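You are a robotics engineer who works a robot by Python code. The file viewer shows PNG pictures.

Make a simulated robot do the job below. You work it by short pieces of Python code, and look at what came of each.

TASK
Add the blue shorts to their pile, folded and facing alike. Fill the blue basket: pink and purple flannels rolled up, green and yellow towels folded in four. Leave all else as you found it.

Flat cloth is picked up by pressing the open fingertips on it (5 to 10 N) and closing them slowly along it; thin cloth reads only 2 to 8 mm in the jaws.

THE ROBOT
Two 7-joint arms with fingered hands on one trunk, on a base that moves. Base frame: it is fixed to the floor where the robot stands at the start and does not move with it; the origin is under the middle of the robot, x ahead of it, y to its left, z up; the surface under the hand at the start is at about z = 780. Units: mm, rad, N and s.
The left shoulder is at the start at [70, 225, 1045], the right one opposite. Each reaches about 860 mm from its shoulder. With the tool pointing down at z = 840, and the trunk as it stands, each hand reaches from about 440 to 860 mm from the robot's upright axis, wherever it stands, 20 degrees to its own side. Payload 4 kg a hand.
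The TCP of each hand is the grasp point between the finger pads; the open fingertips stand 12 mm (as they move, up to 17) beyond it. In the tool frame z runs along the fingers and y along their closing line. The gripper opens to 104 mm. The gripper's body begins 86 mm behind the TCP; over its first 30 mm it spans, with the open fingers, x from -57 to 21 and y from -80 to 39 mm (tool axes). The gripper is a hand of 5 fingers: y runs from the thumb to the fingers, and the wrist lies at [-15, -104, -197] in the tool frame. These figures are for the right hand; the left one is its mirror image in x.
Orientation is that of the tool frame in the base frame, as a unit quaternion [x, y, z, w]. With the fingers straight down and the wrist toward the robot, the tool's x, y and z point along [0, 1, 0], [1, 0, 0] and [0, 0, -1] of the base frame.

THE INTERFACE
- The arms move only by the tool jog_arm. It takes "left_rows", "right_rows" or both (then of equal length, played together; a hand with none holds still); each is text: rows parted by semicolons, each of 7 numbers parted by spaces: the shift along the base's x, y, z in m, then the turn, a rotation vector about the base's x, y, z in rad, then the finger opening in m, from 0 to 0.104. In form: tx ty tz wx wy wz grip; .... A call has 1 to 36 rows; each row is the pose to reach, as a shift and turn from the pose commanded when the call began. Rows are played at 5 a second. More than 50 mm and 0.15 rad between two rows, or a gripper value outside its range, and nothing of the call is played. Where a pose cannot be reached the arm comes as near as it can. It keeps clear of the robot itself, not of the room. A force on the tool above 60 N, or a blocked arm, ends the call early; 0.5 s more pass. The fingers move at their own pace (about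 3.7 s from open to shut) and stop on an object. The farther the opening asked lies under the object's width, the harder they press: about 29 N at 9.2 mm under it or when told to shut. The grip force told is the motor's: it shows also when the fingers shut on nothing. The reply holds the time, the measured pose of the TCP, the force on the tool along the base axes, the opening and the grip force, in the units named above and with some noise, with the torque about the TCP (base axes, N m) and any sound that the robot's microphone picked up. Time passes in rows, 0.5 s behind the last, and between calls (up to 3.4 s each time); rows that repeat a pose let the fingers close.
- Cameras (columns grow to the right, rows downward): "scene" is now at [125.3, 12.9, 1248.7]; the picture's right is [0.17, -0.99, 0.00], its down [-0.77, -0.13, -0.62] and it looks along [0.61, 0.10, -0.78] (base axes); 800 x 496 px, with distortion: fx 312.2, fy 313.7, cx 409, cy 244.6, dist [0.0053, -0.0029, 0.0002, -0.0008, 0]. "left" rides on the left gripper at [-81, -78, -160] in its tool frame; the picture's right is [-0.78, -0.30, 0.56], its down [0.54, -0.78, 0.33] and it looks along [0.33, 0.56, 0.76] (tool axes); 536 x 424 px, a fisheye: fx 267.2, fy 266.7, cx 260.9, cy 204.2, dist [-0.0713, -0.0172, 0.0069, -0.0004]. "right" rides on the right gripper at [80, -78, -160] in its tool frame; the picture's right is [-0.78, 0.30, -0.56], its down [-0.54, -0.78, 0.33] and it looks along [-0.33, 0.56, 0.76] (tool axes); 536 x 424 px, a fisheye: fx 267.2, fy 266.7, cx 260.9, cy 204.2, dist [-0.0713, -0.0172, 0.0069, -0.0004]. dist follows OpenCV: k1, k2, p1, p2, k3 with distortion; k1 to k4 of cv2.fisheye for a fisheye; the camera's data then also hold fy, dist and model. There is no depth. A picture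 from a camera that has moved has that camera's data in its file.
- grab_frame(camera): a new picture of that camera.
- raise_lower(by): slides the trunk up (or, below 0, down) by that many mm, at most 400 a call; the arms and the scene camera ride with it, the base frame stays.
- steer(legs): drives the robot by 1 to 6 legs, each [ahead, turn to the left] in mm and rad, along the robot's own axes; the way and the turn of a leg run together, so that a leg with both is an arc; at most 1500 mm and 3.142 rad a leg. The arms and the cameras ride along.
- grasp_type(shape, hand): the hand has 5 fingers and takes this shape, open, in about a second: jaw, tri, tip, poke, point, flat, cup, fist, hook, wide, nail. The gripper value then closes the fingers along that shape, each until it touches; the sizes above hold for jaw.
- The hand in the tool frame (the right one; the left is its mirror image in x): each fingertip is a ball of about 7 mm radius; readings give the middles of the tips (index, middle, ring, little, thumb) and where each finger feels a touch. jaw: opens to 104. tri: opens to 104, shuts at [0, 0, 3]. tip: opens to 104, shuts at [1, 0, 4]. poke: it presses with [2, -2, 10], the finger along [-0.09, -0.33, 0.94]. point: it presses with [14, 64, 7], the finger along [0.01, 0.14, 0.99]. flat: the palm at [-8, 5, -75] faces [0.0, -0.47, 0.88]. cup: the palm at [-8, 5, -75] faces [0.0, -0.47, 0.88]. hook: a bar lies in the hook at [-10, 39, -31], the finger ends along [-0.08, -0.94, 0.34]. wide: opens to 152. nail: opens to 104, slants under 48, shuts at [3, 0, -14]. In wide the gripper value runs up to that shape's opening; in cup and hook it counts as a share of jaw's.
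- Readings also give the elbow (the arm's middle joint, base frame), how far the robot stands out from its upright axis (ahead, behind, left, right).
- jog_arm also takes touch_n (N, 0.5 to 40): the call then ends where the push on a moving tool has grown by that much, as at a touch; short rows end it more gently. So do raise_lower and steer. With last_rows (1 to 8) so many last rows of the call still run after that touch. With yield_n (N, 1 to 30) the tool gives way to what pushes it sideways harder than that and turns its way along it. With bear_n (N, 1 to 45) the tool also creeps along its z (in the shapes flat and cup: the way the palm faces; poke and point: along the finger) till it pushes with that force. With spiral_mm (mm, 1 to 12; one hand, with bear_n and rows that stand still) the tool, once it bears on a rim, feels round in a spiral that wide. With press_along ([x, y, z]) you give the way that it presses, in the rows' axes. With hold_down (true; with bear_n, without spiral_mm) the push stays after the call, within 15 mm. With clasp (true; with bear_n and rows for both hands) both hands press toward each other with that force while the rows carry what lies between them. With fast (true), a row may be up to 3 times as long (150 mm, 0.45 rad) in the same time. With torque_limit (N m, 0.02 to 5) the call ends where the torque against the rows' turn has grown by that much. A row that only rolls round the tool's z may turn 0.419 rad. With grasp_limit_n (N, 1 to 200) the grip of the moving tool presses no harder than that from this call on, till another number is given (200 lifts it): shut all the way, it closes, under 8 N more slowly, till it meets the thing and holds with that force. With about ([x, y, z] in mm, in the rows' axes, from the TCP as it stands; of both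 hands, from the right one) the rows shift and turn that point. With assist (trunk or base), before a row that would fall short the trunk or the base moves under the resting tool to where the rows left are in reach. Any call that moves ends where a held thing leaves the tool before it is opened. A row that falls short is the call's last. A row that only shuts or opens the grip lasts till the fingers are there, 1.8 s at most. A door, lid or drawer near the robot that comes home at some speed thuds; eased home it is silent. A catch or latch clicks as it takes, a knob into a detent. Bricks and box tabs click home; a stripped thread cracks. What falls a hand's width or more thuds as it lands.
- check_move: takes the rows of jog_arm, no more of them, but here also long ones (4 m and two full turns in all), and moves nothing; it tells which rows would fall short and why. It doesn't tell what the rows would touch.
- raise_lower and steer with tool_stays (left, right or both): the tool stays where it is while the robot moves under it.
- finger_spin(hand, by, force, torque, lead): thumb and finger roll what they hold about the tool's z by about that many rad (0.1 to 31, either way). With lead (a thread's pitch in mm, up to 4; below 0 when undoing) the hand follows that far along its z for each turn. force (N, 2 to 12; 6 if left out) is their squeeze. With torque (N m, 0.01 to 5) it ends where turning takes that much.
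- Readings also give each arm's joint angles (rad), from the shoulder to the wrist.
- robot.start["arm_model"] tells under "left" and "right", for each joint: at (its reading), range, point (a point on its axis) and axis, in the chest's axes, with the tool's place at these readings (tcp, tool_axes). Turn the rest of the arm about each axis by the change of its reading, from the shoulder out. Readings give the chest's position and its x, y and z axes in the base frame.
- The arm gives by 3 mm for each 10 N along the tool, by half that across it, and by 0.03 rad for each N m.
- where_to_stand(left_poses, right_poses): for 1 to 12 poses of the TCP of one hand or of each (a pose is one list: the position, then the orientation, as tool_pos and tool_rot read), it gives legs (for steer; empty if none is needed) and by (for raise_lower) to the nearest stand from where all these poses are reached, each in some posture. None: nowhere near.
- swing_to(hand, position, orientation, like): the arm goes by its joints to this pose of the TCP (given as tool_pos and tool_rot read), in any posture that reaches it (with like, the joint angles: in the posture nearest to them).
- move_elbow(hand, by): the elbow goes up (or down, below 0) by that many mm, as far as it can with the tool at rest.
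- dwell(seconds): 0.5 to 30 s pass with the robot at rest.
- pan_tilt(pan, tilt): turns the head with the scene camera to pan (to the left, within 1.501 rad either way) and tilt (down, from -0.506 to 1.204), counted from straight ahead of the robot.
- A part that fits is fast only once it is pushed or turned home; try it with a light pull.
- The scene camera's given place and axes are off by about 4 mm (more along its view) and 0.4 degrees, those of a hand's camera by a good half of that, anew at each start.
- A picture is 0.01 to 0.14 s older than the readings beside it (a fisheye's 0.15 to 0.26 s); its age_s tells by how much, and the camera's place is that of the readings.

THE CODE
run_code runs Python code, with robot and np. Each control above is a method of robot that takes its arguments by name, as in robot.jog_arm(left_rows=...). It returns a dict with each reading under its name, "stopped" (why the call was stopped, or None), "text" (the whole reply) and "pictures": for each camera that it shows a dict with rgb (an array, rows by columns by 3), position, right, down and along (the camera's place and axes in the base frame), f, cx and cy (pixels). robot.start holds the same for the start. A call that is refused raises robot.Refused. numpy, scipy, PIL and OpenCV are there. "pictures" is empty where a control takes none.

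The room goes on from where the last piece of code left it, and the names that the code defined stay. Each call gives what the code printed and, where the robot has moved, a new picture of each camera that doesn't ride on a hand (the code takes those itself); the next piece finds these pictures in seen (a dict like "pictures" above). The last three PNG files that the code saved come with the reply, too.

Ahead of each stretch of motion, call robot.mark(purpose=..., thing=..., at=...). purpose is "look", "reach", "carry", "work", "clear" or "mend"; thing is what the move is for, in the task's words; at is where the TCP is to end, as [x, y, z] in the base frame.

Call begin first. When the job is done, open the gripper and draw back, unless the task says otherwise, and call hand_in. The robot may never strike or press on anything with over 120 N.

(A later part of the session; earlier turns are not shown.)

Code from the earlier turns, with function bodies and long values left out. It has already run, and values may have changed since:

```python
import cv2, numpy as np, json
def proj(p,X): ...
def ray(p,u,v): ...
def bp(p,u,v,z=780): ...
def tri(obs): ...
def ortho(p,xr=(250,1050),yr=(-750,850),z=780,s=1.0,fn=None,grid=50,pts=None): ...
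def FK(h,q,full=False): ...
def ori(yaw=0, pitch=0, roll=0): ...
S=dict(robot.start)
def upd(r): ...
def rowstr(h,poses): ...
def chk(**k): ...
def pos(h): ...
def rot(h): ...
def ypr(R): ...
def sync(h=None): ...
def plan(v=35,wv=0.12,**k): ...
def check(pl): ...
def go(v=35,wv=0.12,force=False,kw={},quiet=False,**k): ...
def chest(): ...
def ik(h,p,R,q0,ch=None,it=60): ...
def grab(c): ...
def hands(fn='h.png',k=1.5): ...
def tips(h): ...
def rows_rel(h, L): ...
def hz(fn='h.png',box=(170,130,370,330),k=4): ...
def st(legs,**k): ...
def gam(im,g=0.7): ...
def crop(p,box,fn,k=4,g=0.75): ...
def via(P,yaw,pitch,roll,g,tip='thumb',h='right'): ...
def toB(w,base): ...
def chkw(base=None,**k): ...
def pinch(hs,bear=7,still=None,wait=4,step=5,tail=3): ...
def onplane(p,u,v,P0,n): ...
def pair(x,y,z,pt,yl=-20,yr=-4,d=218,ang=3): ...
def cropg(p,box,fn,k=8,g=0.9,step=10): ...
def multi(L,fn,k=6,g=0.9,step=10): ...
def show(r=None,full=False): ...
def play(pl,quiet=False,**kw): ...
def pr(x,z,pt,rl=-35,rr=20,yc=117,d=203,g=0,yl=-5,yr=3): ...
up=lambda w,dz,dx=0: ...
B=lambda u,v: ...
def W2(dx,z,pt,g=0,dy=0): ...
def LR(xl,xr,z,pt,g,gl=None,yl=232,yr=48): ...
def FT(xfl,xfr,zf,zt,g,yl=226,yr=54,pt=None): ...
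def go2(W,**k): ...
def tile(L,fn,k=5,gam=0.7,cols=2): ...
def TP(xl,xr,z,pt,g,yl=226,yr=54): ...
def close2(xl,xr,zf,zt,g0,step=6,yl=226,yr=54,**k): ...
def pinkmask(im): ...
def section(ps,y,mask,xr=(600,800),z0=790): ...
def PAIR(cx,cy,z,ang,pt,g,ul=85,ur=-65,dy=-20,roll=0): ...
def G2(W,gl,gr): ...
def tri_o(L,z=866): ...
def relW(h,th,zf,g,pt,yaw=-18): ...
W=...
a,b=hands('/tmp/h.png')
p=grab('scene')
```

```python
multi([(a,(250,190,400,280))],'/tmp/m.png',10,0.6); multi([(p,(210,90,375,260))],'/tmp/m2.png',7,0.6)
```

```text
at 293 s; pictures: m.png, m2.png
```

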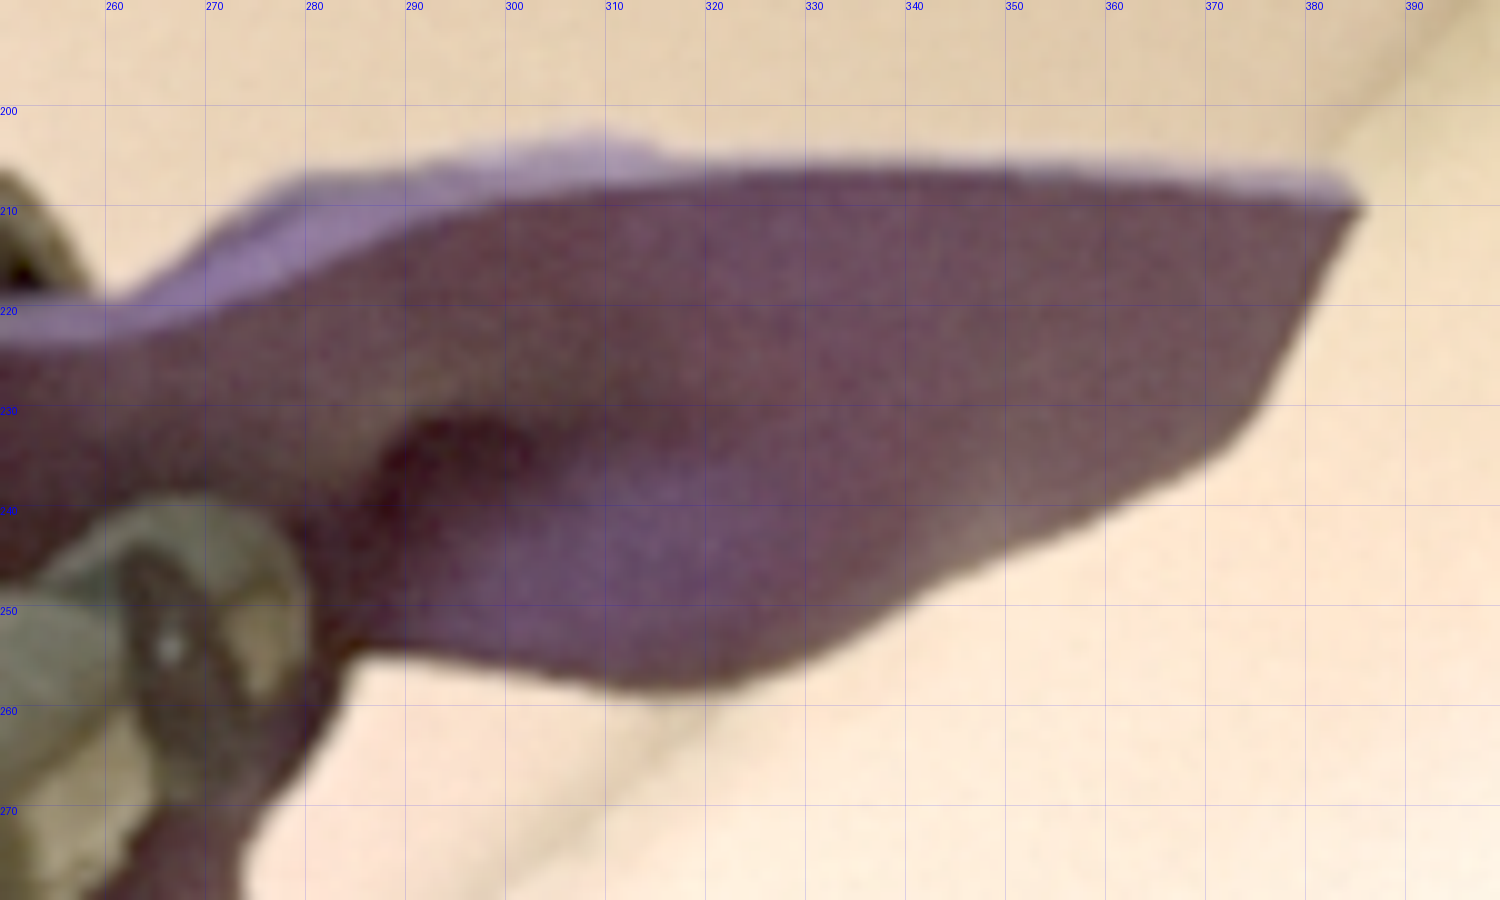

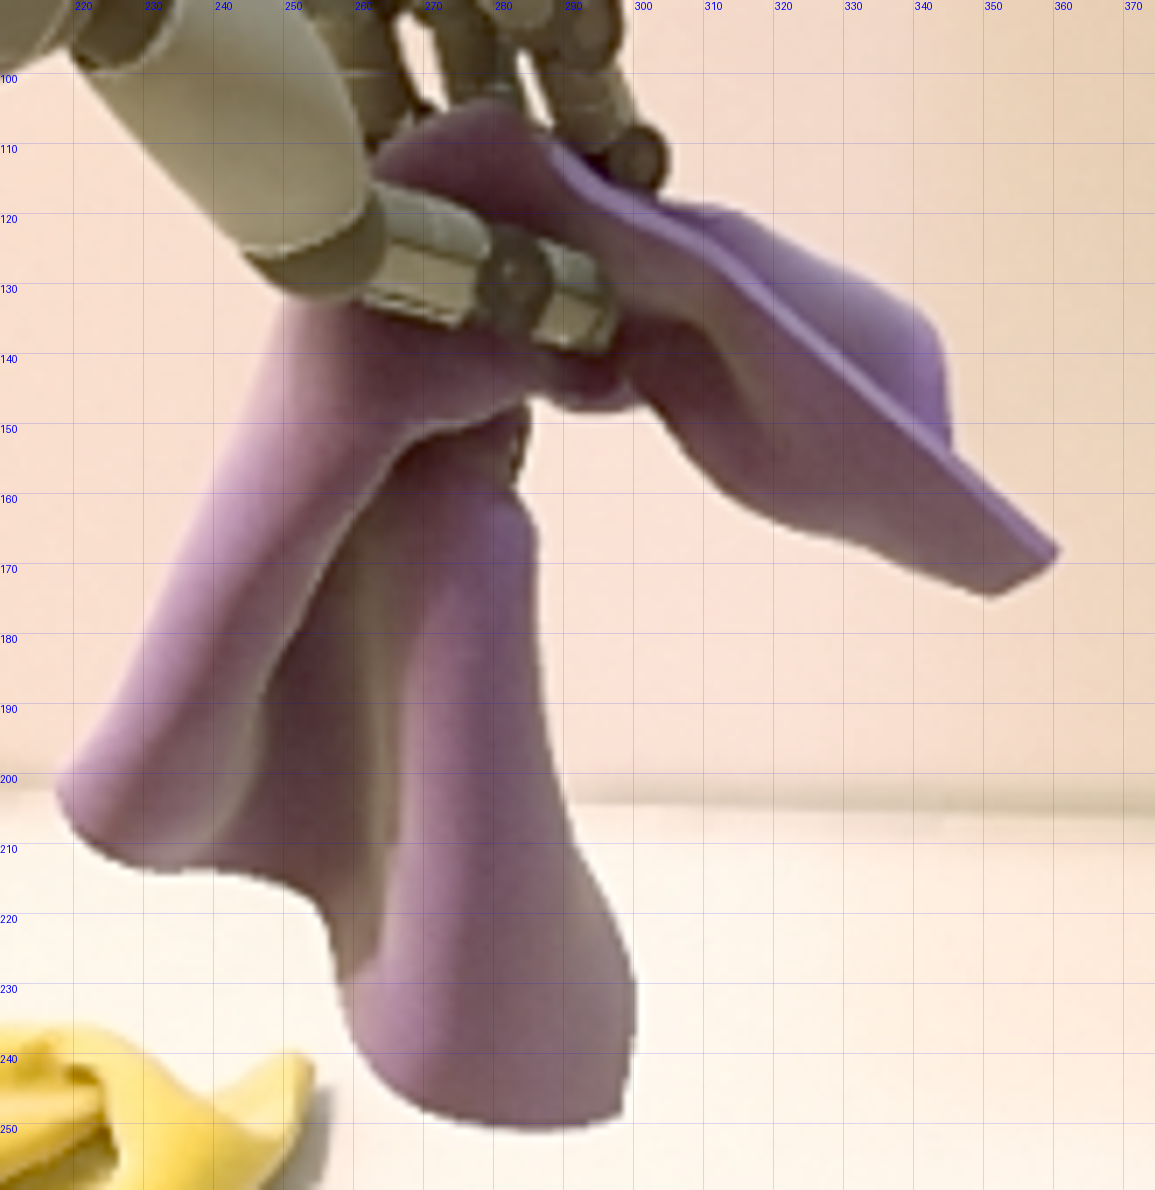

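```python
C=tri([(p,360.5,168),(a,385,209)]);print(C)
D=tri([(p,351,174.5),(a,373,233.5)]);print(D)
print(tri([(p,311,160),(a,319,258)]))
def edge_match(p,uv,q,poly):
    """point on ray(p,uv) whose projection in q is nearest to the polyline"""
    Cc=np.array(p['position']); d=bp(p,*uv,1000)-Cc; d/=np.linalg.norm(d)
    t=np.arange(200,1100,0.5); P=Cc+t[:,None]*d; U=proj(q,P)
    poly=np.array(poly,float); Q=np.concatenate([np.linspace(poly[i],poly[i+1],60) for i in range(len(poly)-1)])
    dd=np.linalg.norm(U[:,None]-Q[None],axis=2).min(1); i=np.nanargmin(dd); return P[i].round(1),round(dd[i],1)
poly=[(265,219),(280,213),(300,207),(320,206),(345,205.5),(384,208)]
for uv in [(345,155),(330,142),(310,126)]: print(edge_match(p,uv,a,poly))
print(pos('left'),tips('left'))
```

```text
(array([ 618.7,   97.5, 1083.8]), [[0.9, -1.8], [0.8, 3.1]])
(array([ 627.1,  115.3, 1067.5]), [[0.4, -0.6], [0.2, 1.1]])
(array([ 617.2,  164.7, 1092.7]), [[0.9, -1.3], [0.2, 2.7]])
(array([ 585.7,  108.4, 1113.4]), np.float64(2.0))
(array([ 574.2,  120.7, 1133.6]), np.float64(0.1))
(array([ 565.4,  137.4, 1154.4]), np.float64(0.1))
[ 619.7  190.4 1128. ] [[ 636.  185. 1133.]
 [ 635.  199. 1131.]
 [ 630.  216. 1132.]
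 [ 631.  231. 1142.]
 [ 617.  186. 1128.]]
at 293 s; pictures: none, as the robot has not moved
```

```python
w=(620,115,1084,-3,3,58,36); zt=ori(*w[3:6]).apply([0,0,1])
robot.mark(purpose='reach',thing='purple flannel corner',at=list(w[:3]))
r=go(v=[40,30,12],wv=0.14,right=[(612,-10,1095,-3,8,45,40),(*(np.array(w[:3])-zt*45),*w[3:]),w])
a,b=hands('/tmp/h.png');p=grab('scene');tile([(a,(250,160,430,290)),(b,(160,170,340,300)),(p,(250,90,430,220))],'/tmp/m.png',k=4)
```

```text
left [619.8, 190.5, 1128.0] ypr [-15.0, 32.0, 0.0] w 0.9 gf 28.2 F [-0.4, 0.5, -0.6] elb [297.0, 510.0, 1132.0] q [2.25, 1.22, -1.62, 2.19, 1.19, -1.09, 0.95]
right [620.1, 116.4, 1083.4] ypr [-3.0, 3.0, 58.0] w 36.6 gf 0.0 F [-0.3, -1.0, 1.2] elb [453.0, -344.0, 1076.0] q [1.64, 0.33, -1.26, 1.84, 0.92, -0.98, 2.0]
t 296.7 base [85.6, -4.2, -0.071] chest z 1049.3
at 297 s; pictures: scene, h.png, m.png
```

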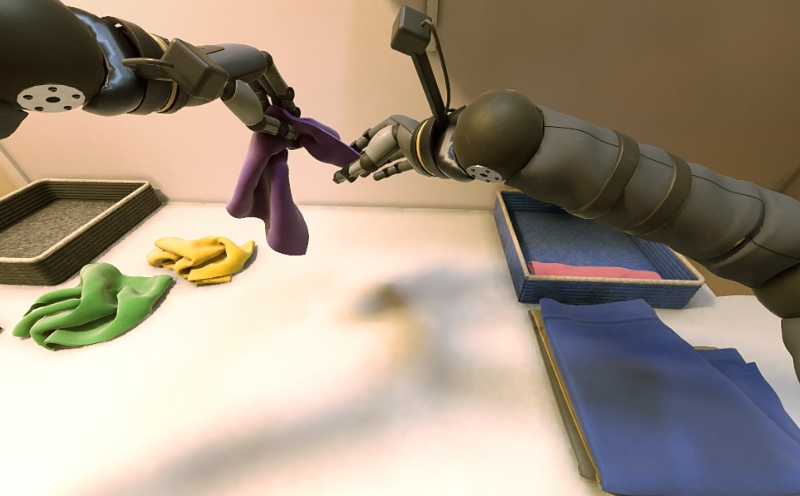

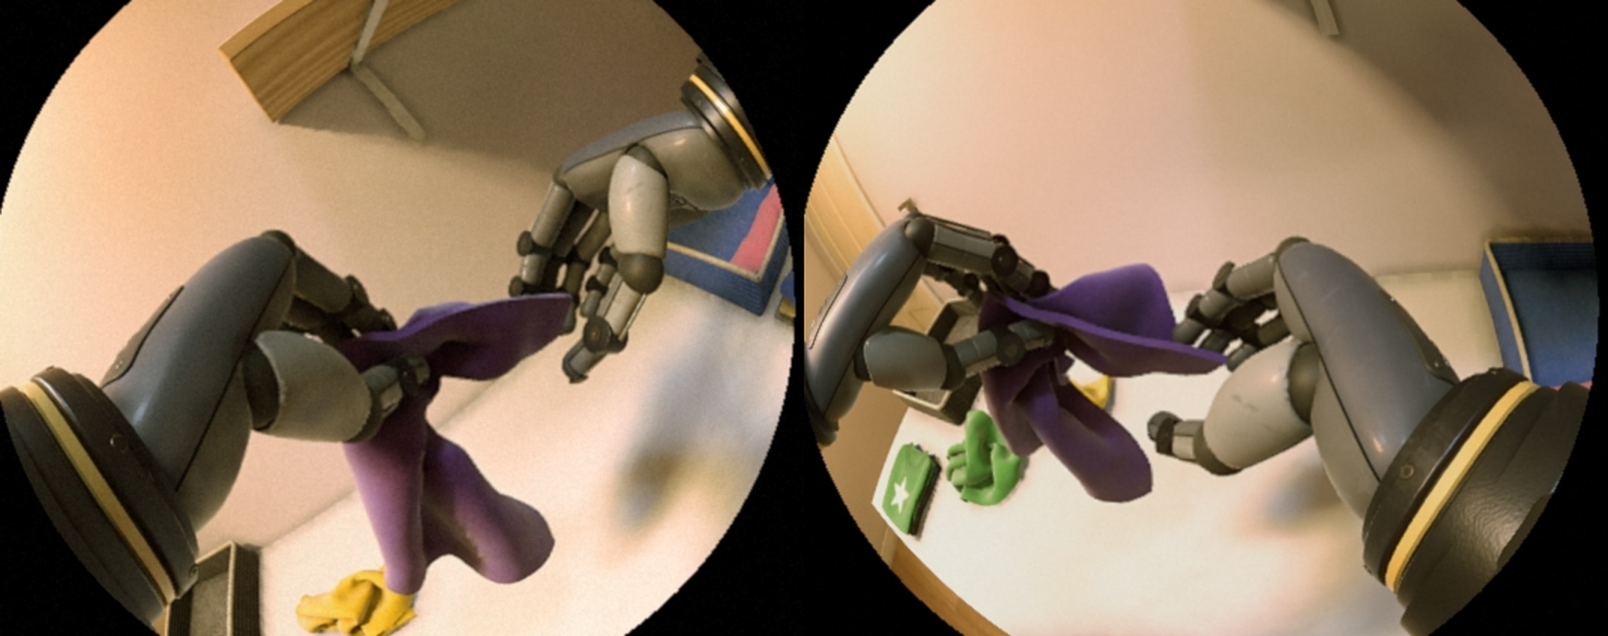

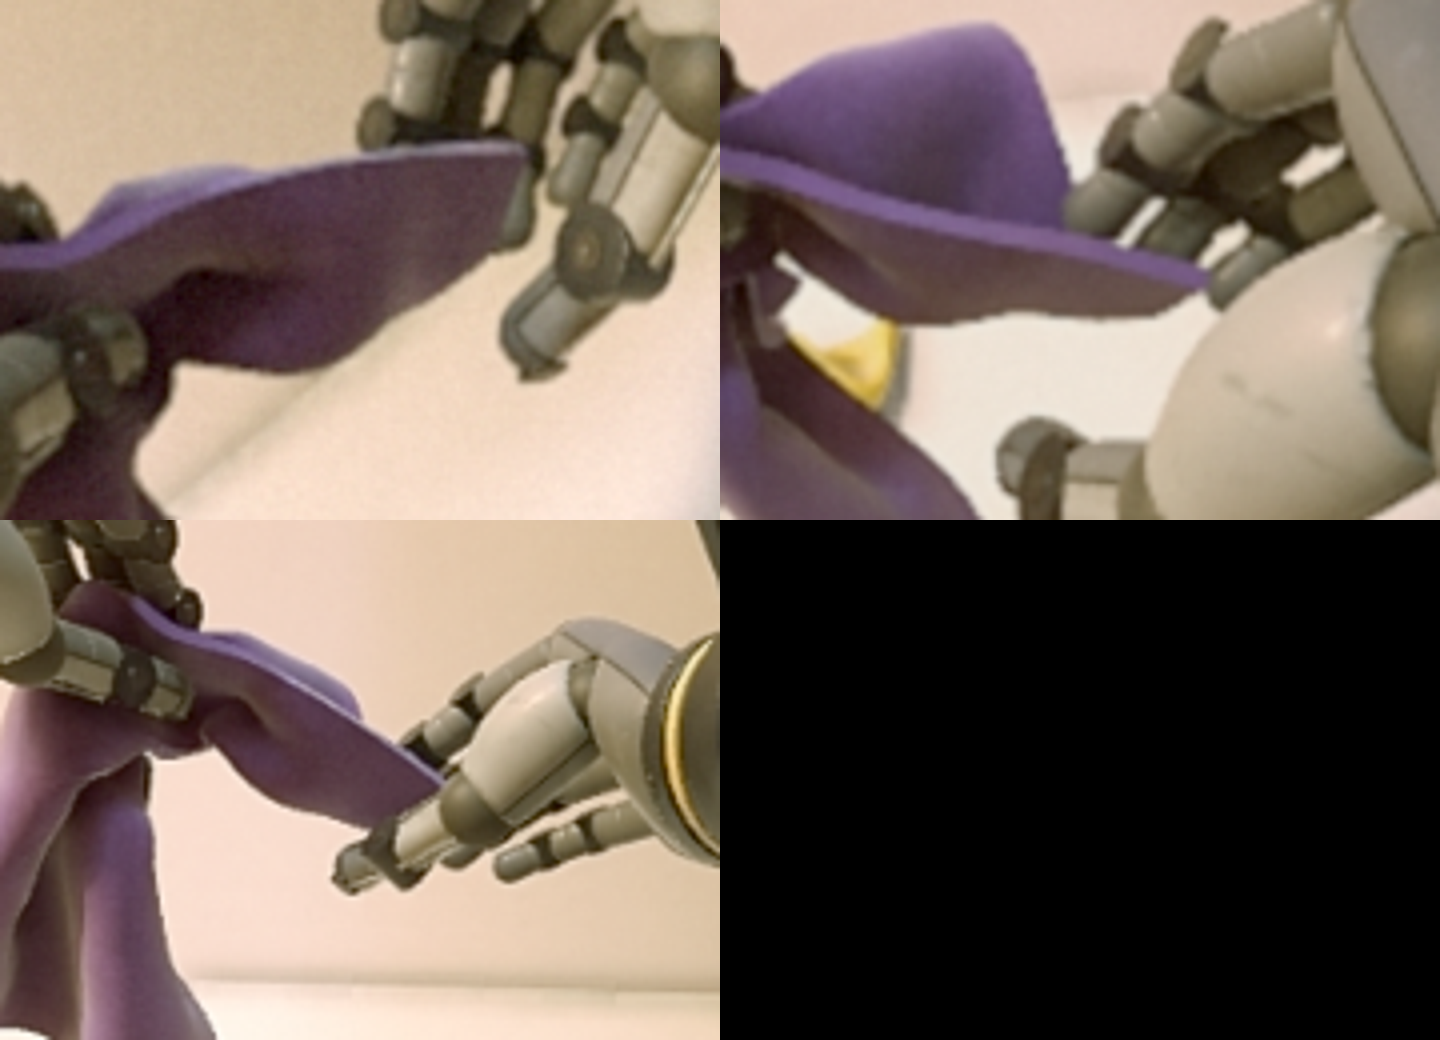

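```python
robot.mark(purpose='work',thing='purple flannel corner',at=[627,117,1085])
r=play({'right':rows_rel('right',[(2,0.5,0.5,27),(4,1,1,18),(6,1.5,1,9),(7,1.5,1,0),(7,1.5,1,0)])})
b=grab('right');p=grab('scene');tile([(b,(160,170,340,300)),(p,(250,90,430,220))],'/tmp/m.png',k=4)
```

```text
left [619.8, 190.5, 1128.0] ypr [-15.0, 32.0, 0.0] w 0.9 gf 29.3 F [-0.5, 0.5, -0.7] elb [297.0, 510.0, 1132.0] q [2.25, 1.22, -1.62, 2.19, 1.19, -1.09, 0.95]
right [627.3, 117.3, 1084.0] ypr [-3.0, 3.0, 58.0] w 0.3 gf 0.1 F [-0.7, 0.9, -1.2] elb [454.0, -342.0, 1076.0] q [1.63, 0.32, -1.26, 1.81, 0.93, -0.97, 1.99]
t 298.2 base [85.6, -4.2, -0.071] chest z 1049.3
at 298 s; pictures: scene, m.png
```

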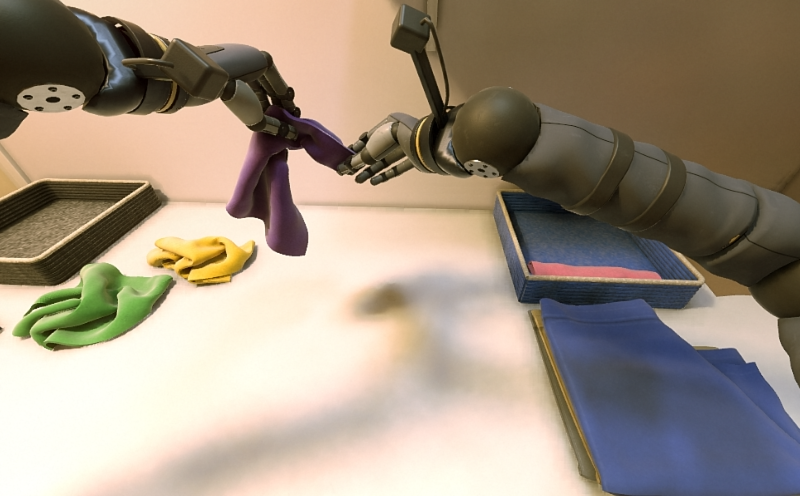

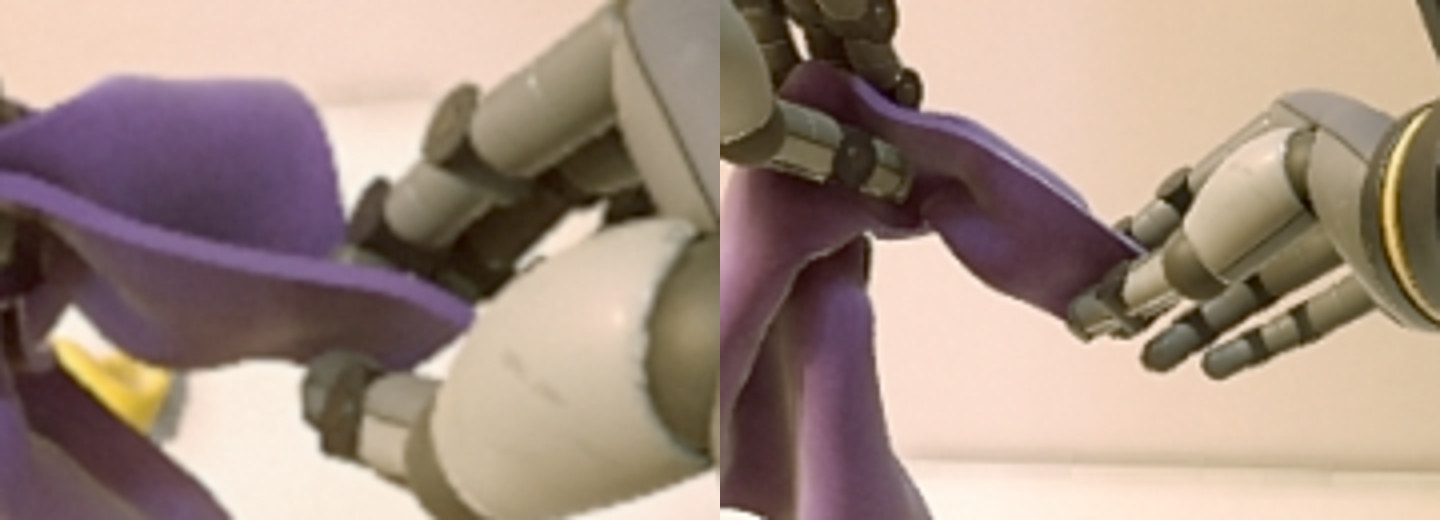

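```python
a=grab('left');b=grab('right');p=grab('scene')
multi([(a,(310,170,410,260)),(b,(210,210,300,300))],'/tmp/m.png',8,0.6); multi([(p,(310,130,380,190))],'/tmp/m2.png',14,0.6)
print(S['right_fingertips'],S['right_finger_force'])
```

```text
[[5.8, 5.6, 4.3], [-10.6, 5.4, 4.0], [-27.1, 4.1, 1.3], [-43.5, 10.3, -11.7], [0.2, -11.9, 3.1]] 0.1
at 299 s; pictures: m.png, m2.png
```

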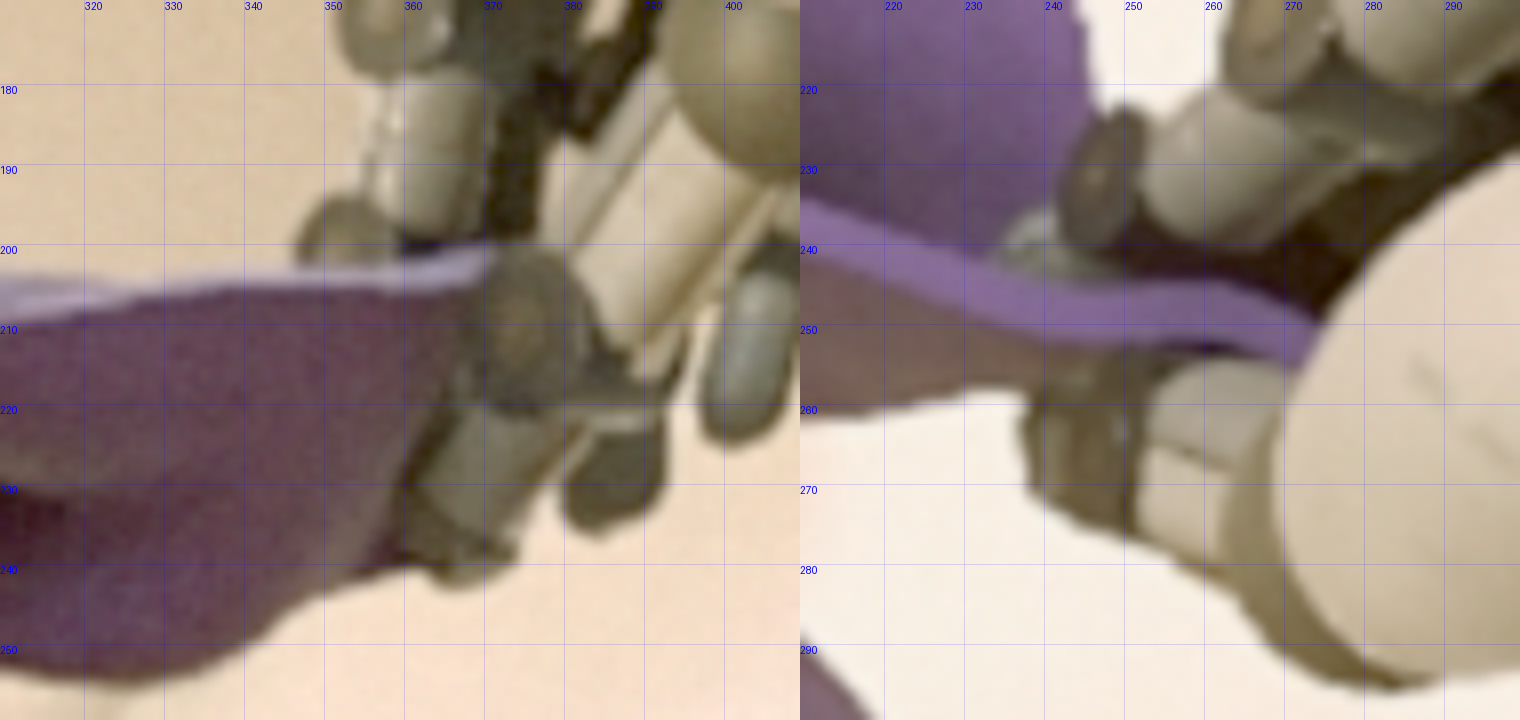

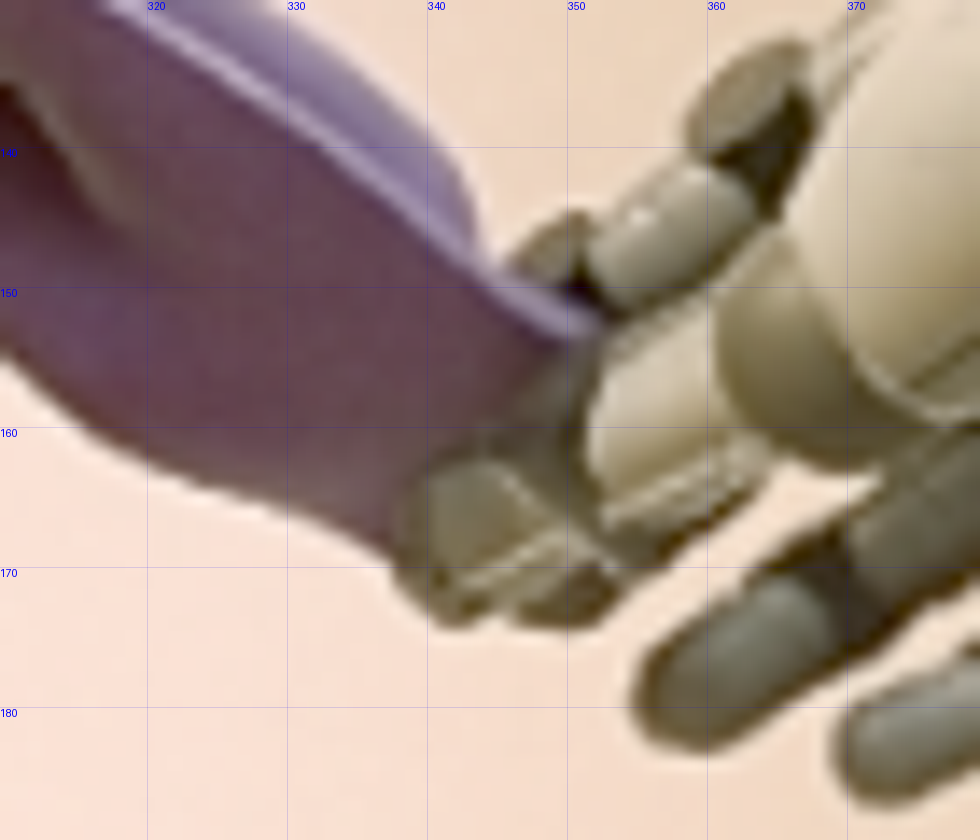

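```python
robot.mark(purpose='carry',thing='purple flannel',at=[610,100,1150])
r=go(v=22,right=[(612,100,1150,0,10,48,0)])
a,b=hands('/tmp/h.png');p=grab('scene')
```

```text
left [618.9, 189.5, 1129.1] ypr [-15.0, 32.0, -0.0] w 0.9 gf 29.3 F [-0.4, -1.9, 1.0] elb [297.0, 510.0, 1132.0] q [2.25, 1.22, -1.62, 2.19, 1.19, -1.09, 0.95]
right [612.3, 100.8, 1150.2] ypr [-0.0, 10.0, 48.0] w 0.0 gf 28.9 F [1.3, 1.3, -3.3] elb [442.0, -342.0, 1139.0] q [1.84, 0.32, -1.24, 1.76, 1.13, -1.08, 1.76]
t 300.4 base [85.6, -4.2, -0.071] chest z 1048.5
at 301 s; pictures: scene, h.png
```

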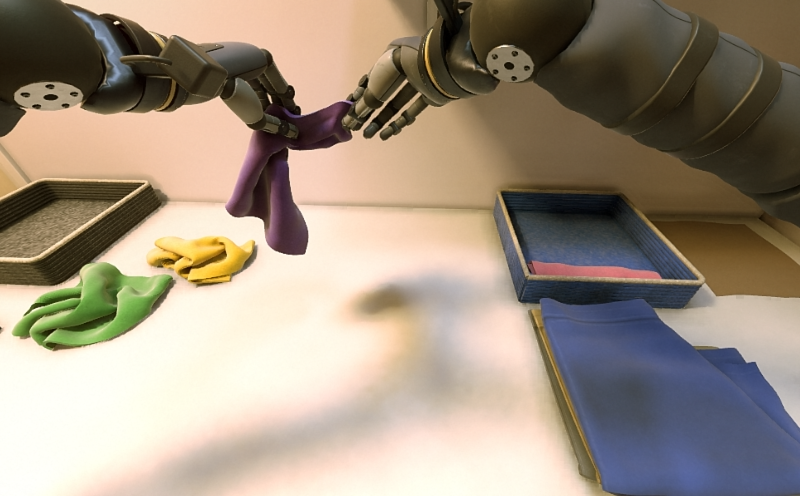

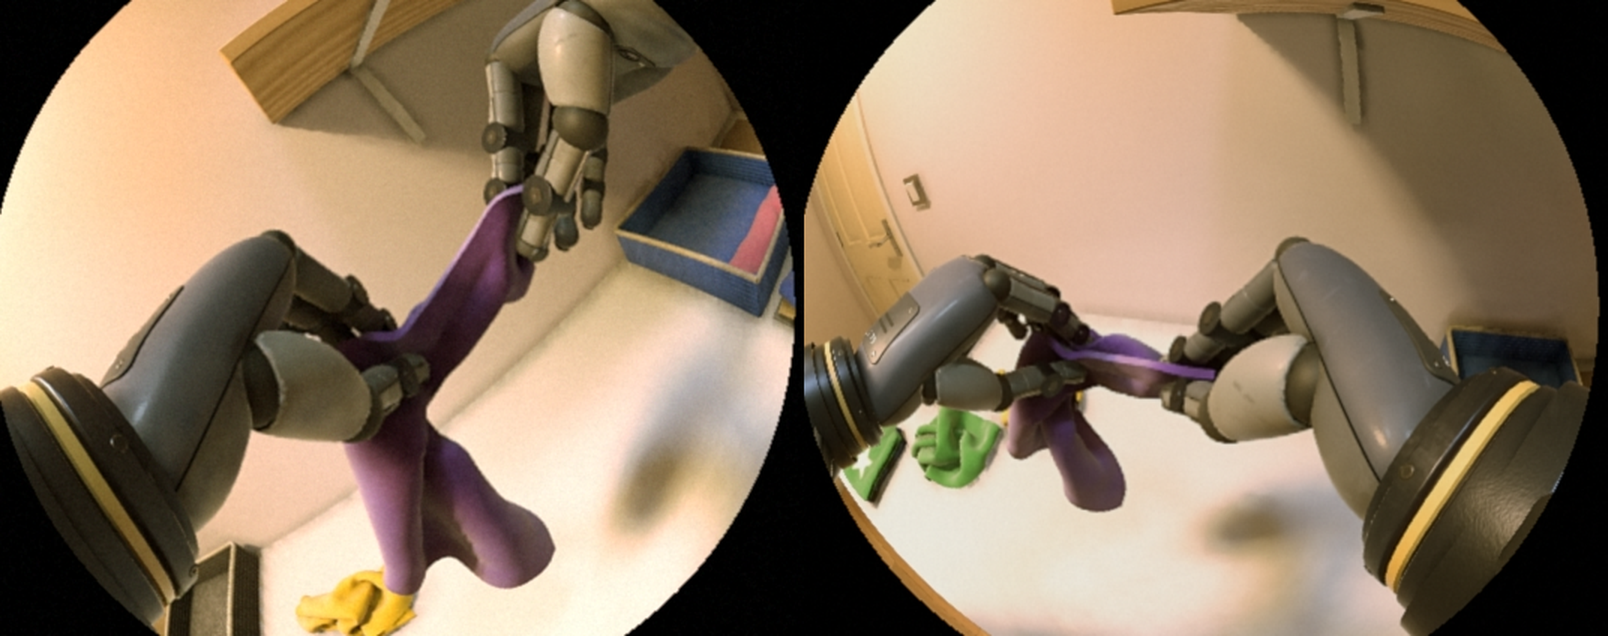

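```python
robot.mark(purpose='reach',thing='purple flannel second corner',at=[600,290,990])
r=go(v=[1.2,14,38],wv=0.13,left=[(619,194,1129,-15,32,0,28),(612,222,1138,-13,28,-8,44),(600,290,1010,0,10,-55,46)],right=[(612,100,1150,0,10,48,0),(608,98,1160,0,12,45,0),(595,95,1185,0,18,35,0)])
a,b=hands('/tmp/h.png');p=grab('scene')
```

```text
left [599.8, 289.9, 1010.4] ypr [-0.0, 10.0, -55.0] w 45.6 gf 0.1 F [-0.7, -0.3, 0.4] elb [185.0, 545.0, 1042.0] q [1.92, 1.67, -1.76, 1.94, 2.28, -0.67, 0.31]
right [594.1, 93.9, 1185.1] ypr [0.0, 18.0, 35.0] w 0.0 gf 29.2 F [0.3, -0.9, -1.6] elb [426.0, -323.0, 1195.0] q [2.02, 0.27, -1.27, 1.74, 1.15, -1.25, 1.68]
t 305.5 base [85.6, -4.2, -0.071] chest z 1049.7
at 306 s; pictures: scene, h.png
```

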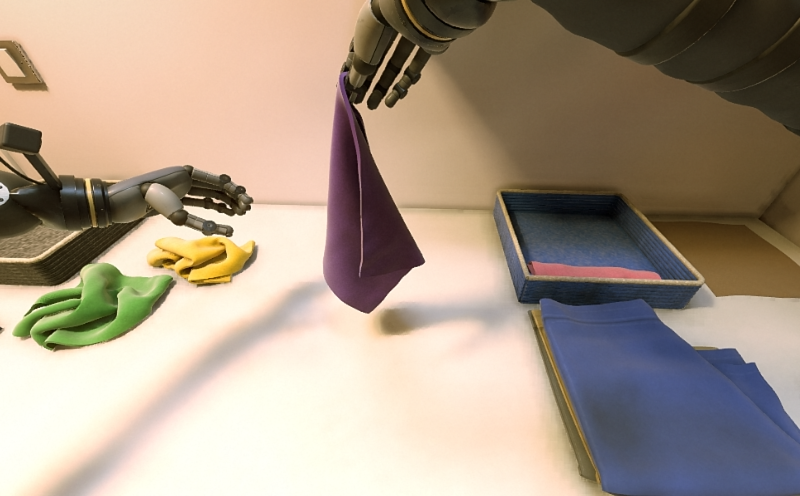

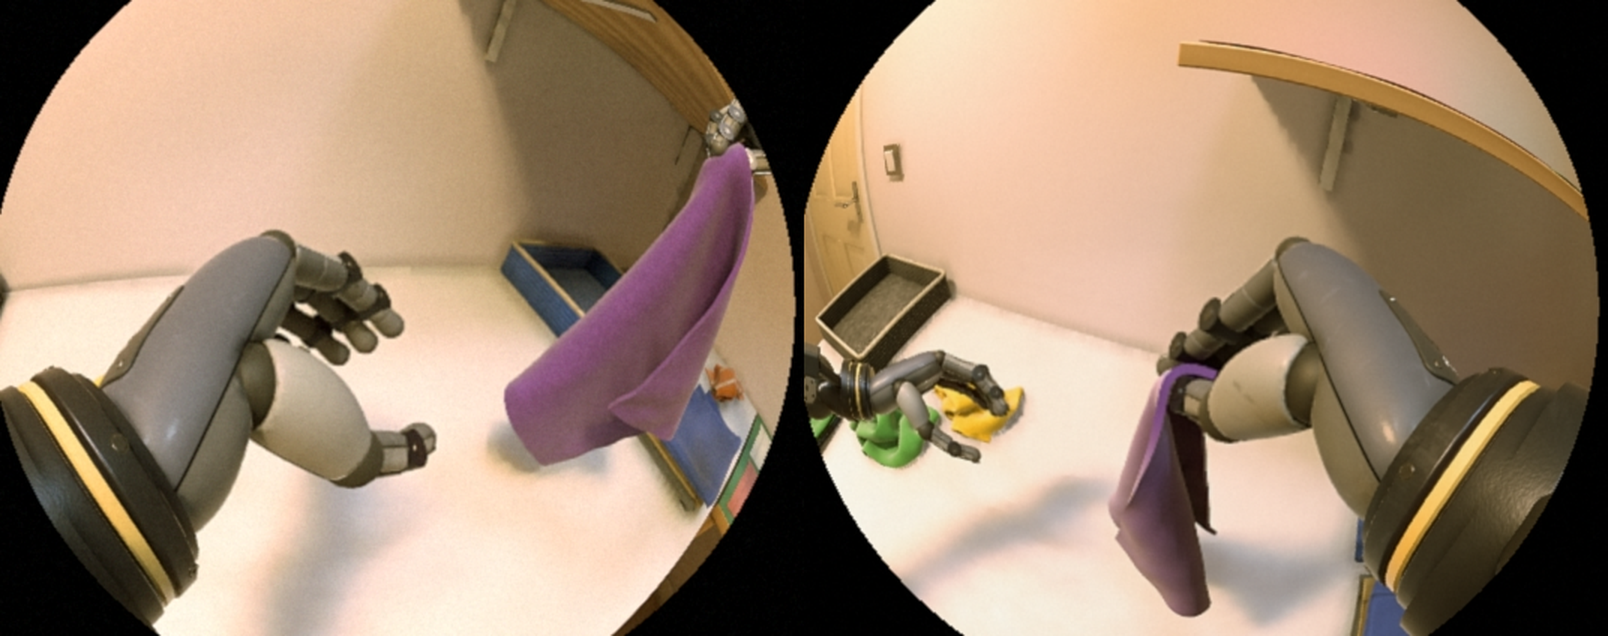

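```python
multi([(a,(370,200,490,320)),(b,(190,290,290,420))],'/tmp/m.png',7,0.6); multi([(p,(315,190,435,320))],'/tmp/m2.png',8,0.55)
```

```text
at 306 s; pictures: m.png, m2.png
```

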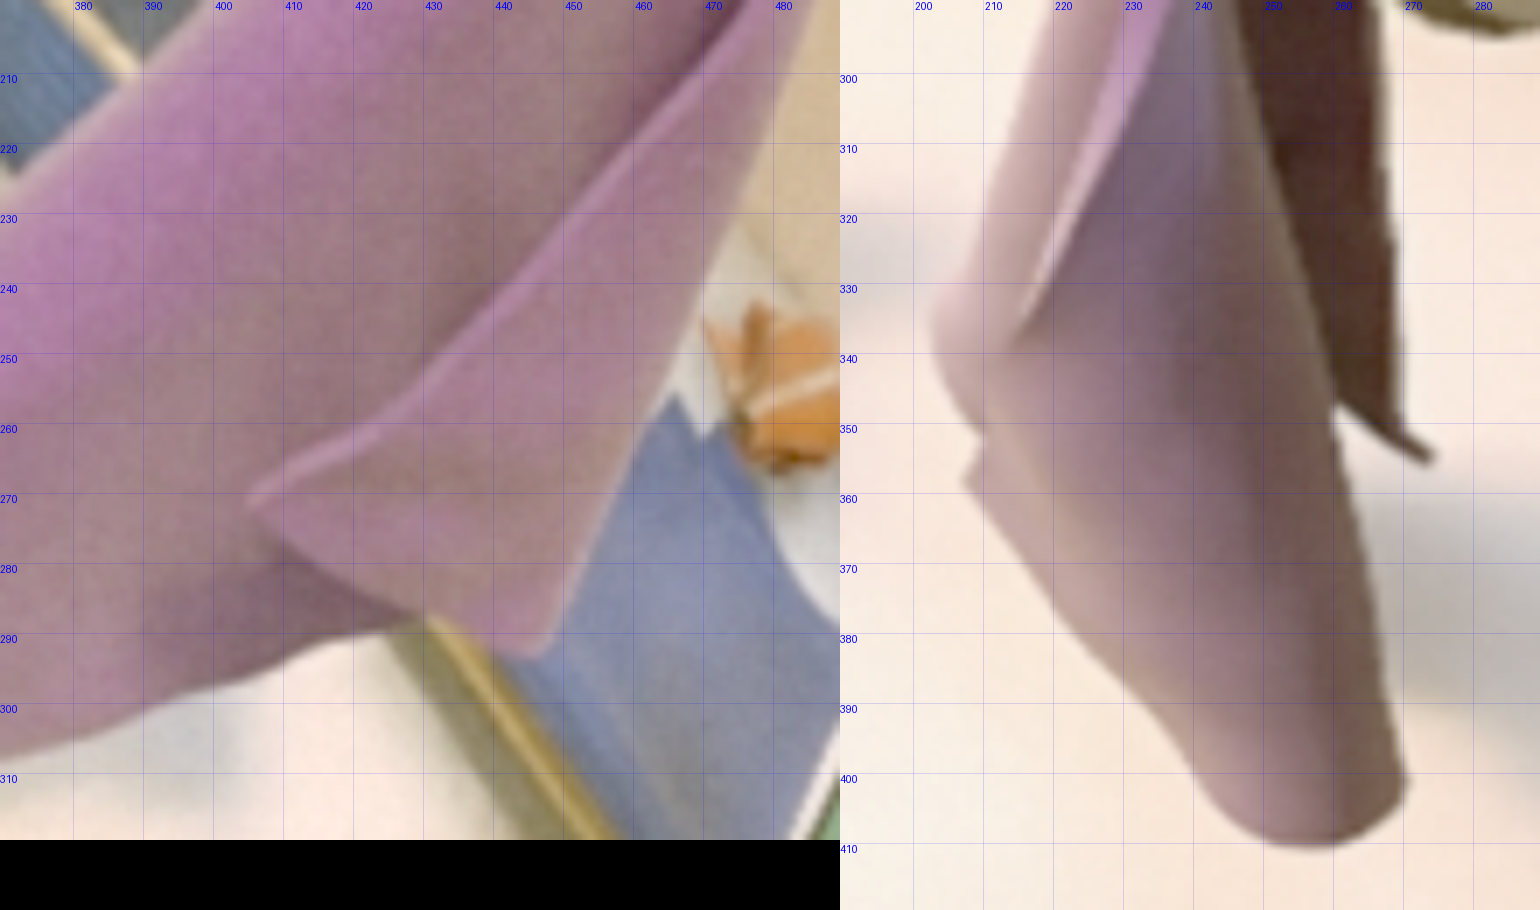

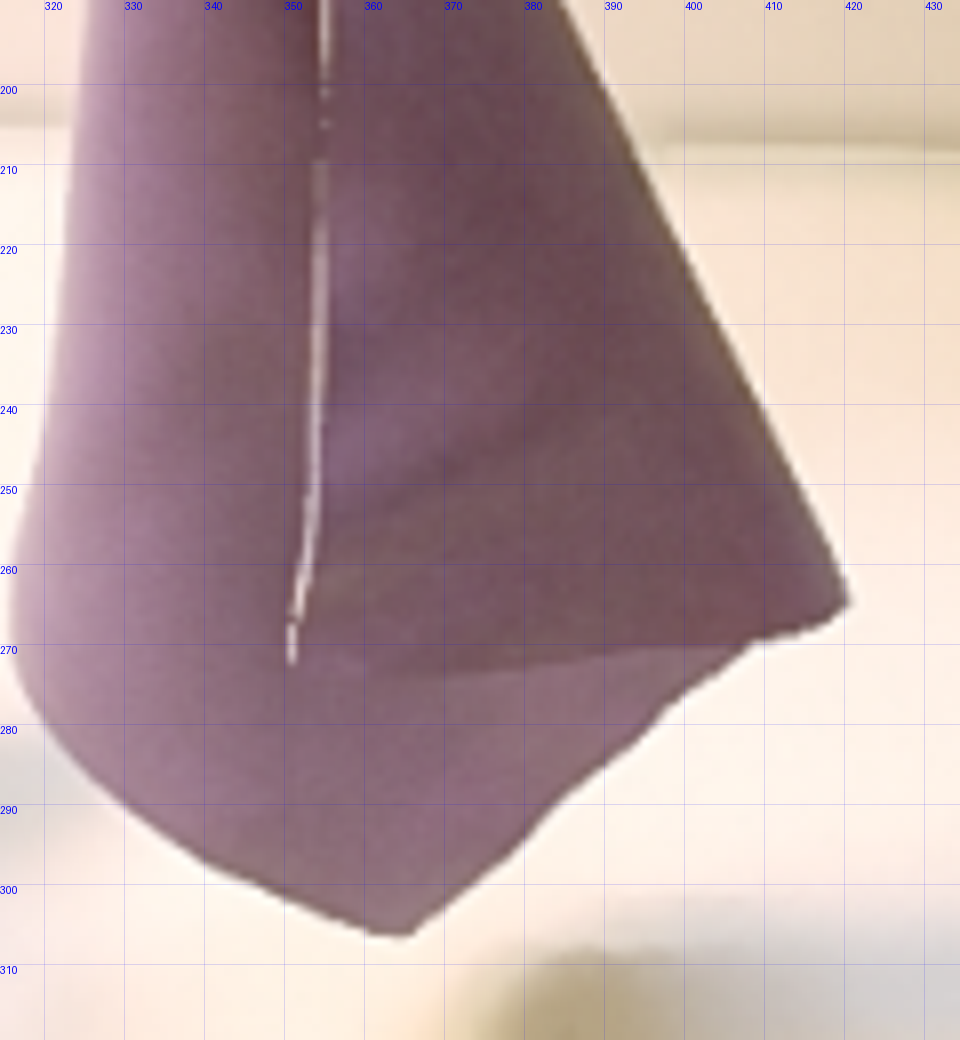

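```python
B=tri([(p,351,272),(a,405,271),(b,213,341)]);print('B',B)
print('F',tri([(p,420,266),(a,446,292),(b,263,408)]))
print('bottom',tri([(p,365,306),(a,363,309),(b,207,358)]))
print('edge',edge_match(p,(354,245),a,[(423,260),(440,243),(460,218),(475,203)]),edge_match(p,(355,200),a,[(440,243),(460,218),(475,203),(490,175)]))
a=grab('left');b=grab('right');p=grab('scene')
multi([(a,(370,220,470,320)),(p,(315,220,435,320))],'/tmp/m.png',7,0.55)
```

```text
B (array([567.7, 121.4, 969.2]), [[-4.8, -18.4], [-10.1, 2.6], [5.6, 19.5]])
F (array([517.1,  29.4, 976.2]), [[-15.4, 12.3], [3.1, -10.9], [11.1, 0.7]])
bottom (array([569.8, 122.9, 881.1]), [[-12.7, -13.0], [-6.9, 1.0], [13.3, 15.2]])
edge (array([554. , 103.4, 998. ]), np.float64(3.5)) (array([ 554.2,   94. , 1070.2]), np.float64(0.0))
at 310 s; pictures: m.png
```

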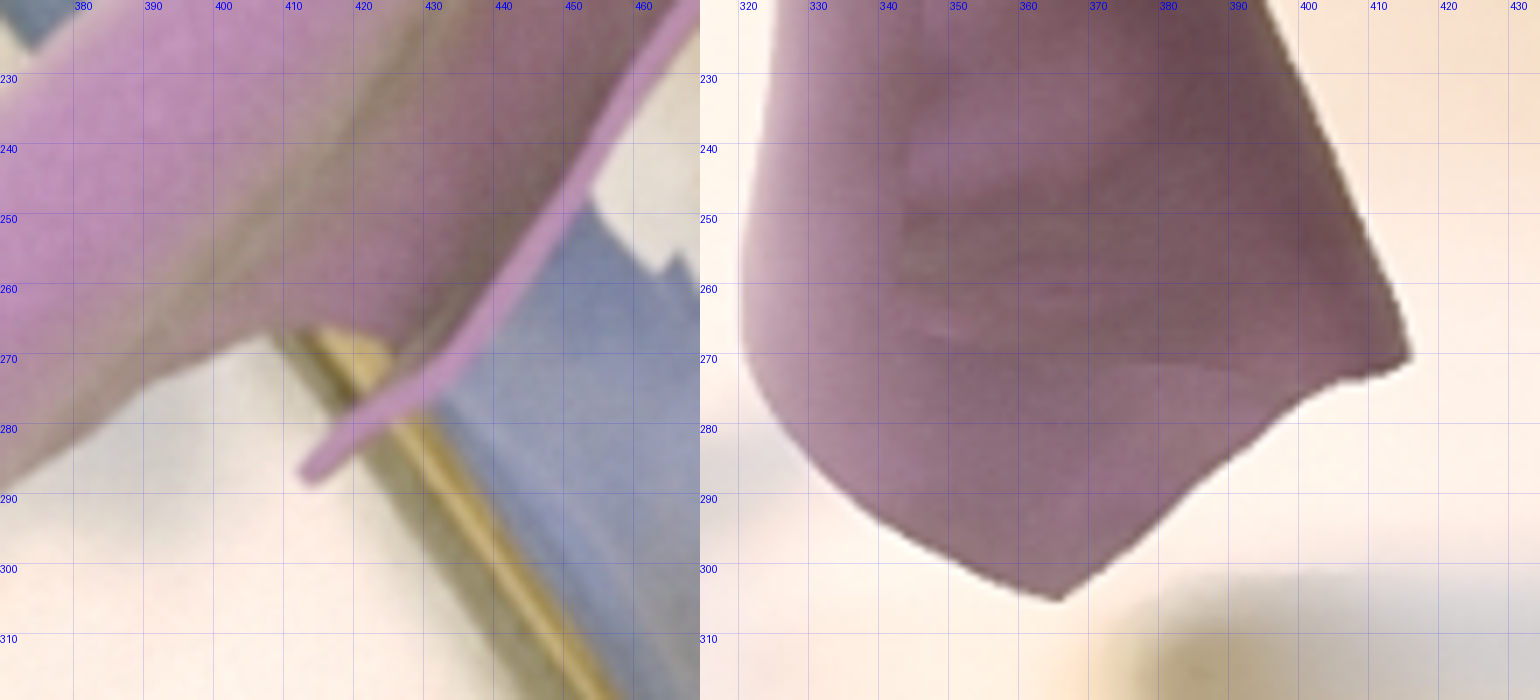

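```python
a=grab('left');b=grab('right');p=grab('scene')
multi([(a,(370,220,470,320)),(b,(180,310,280,424))],'/tmp/m.png',7,0.55);multi([(p,(315,220,435,320))],'/tmp/m2.png',9,0.45)
B=tri([(p,343,267),(a,413,288)]);print(B, proj(b,B[0]))
```

```text
(array([536.7, 116.8, 974.3]), [[0.6, -1.5], [-0.3, 1.8]]) [213.83154986 378.51588988]
at 314 s; pictures: m.png, m2.png
```

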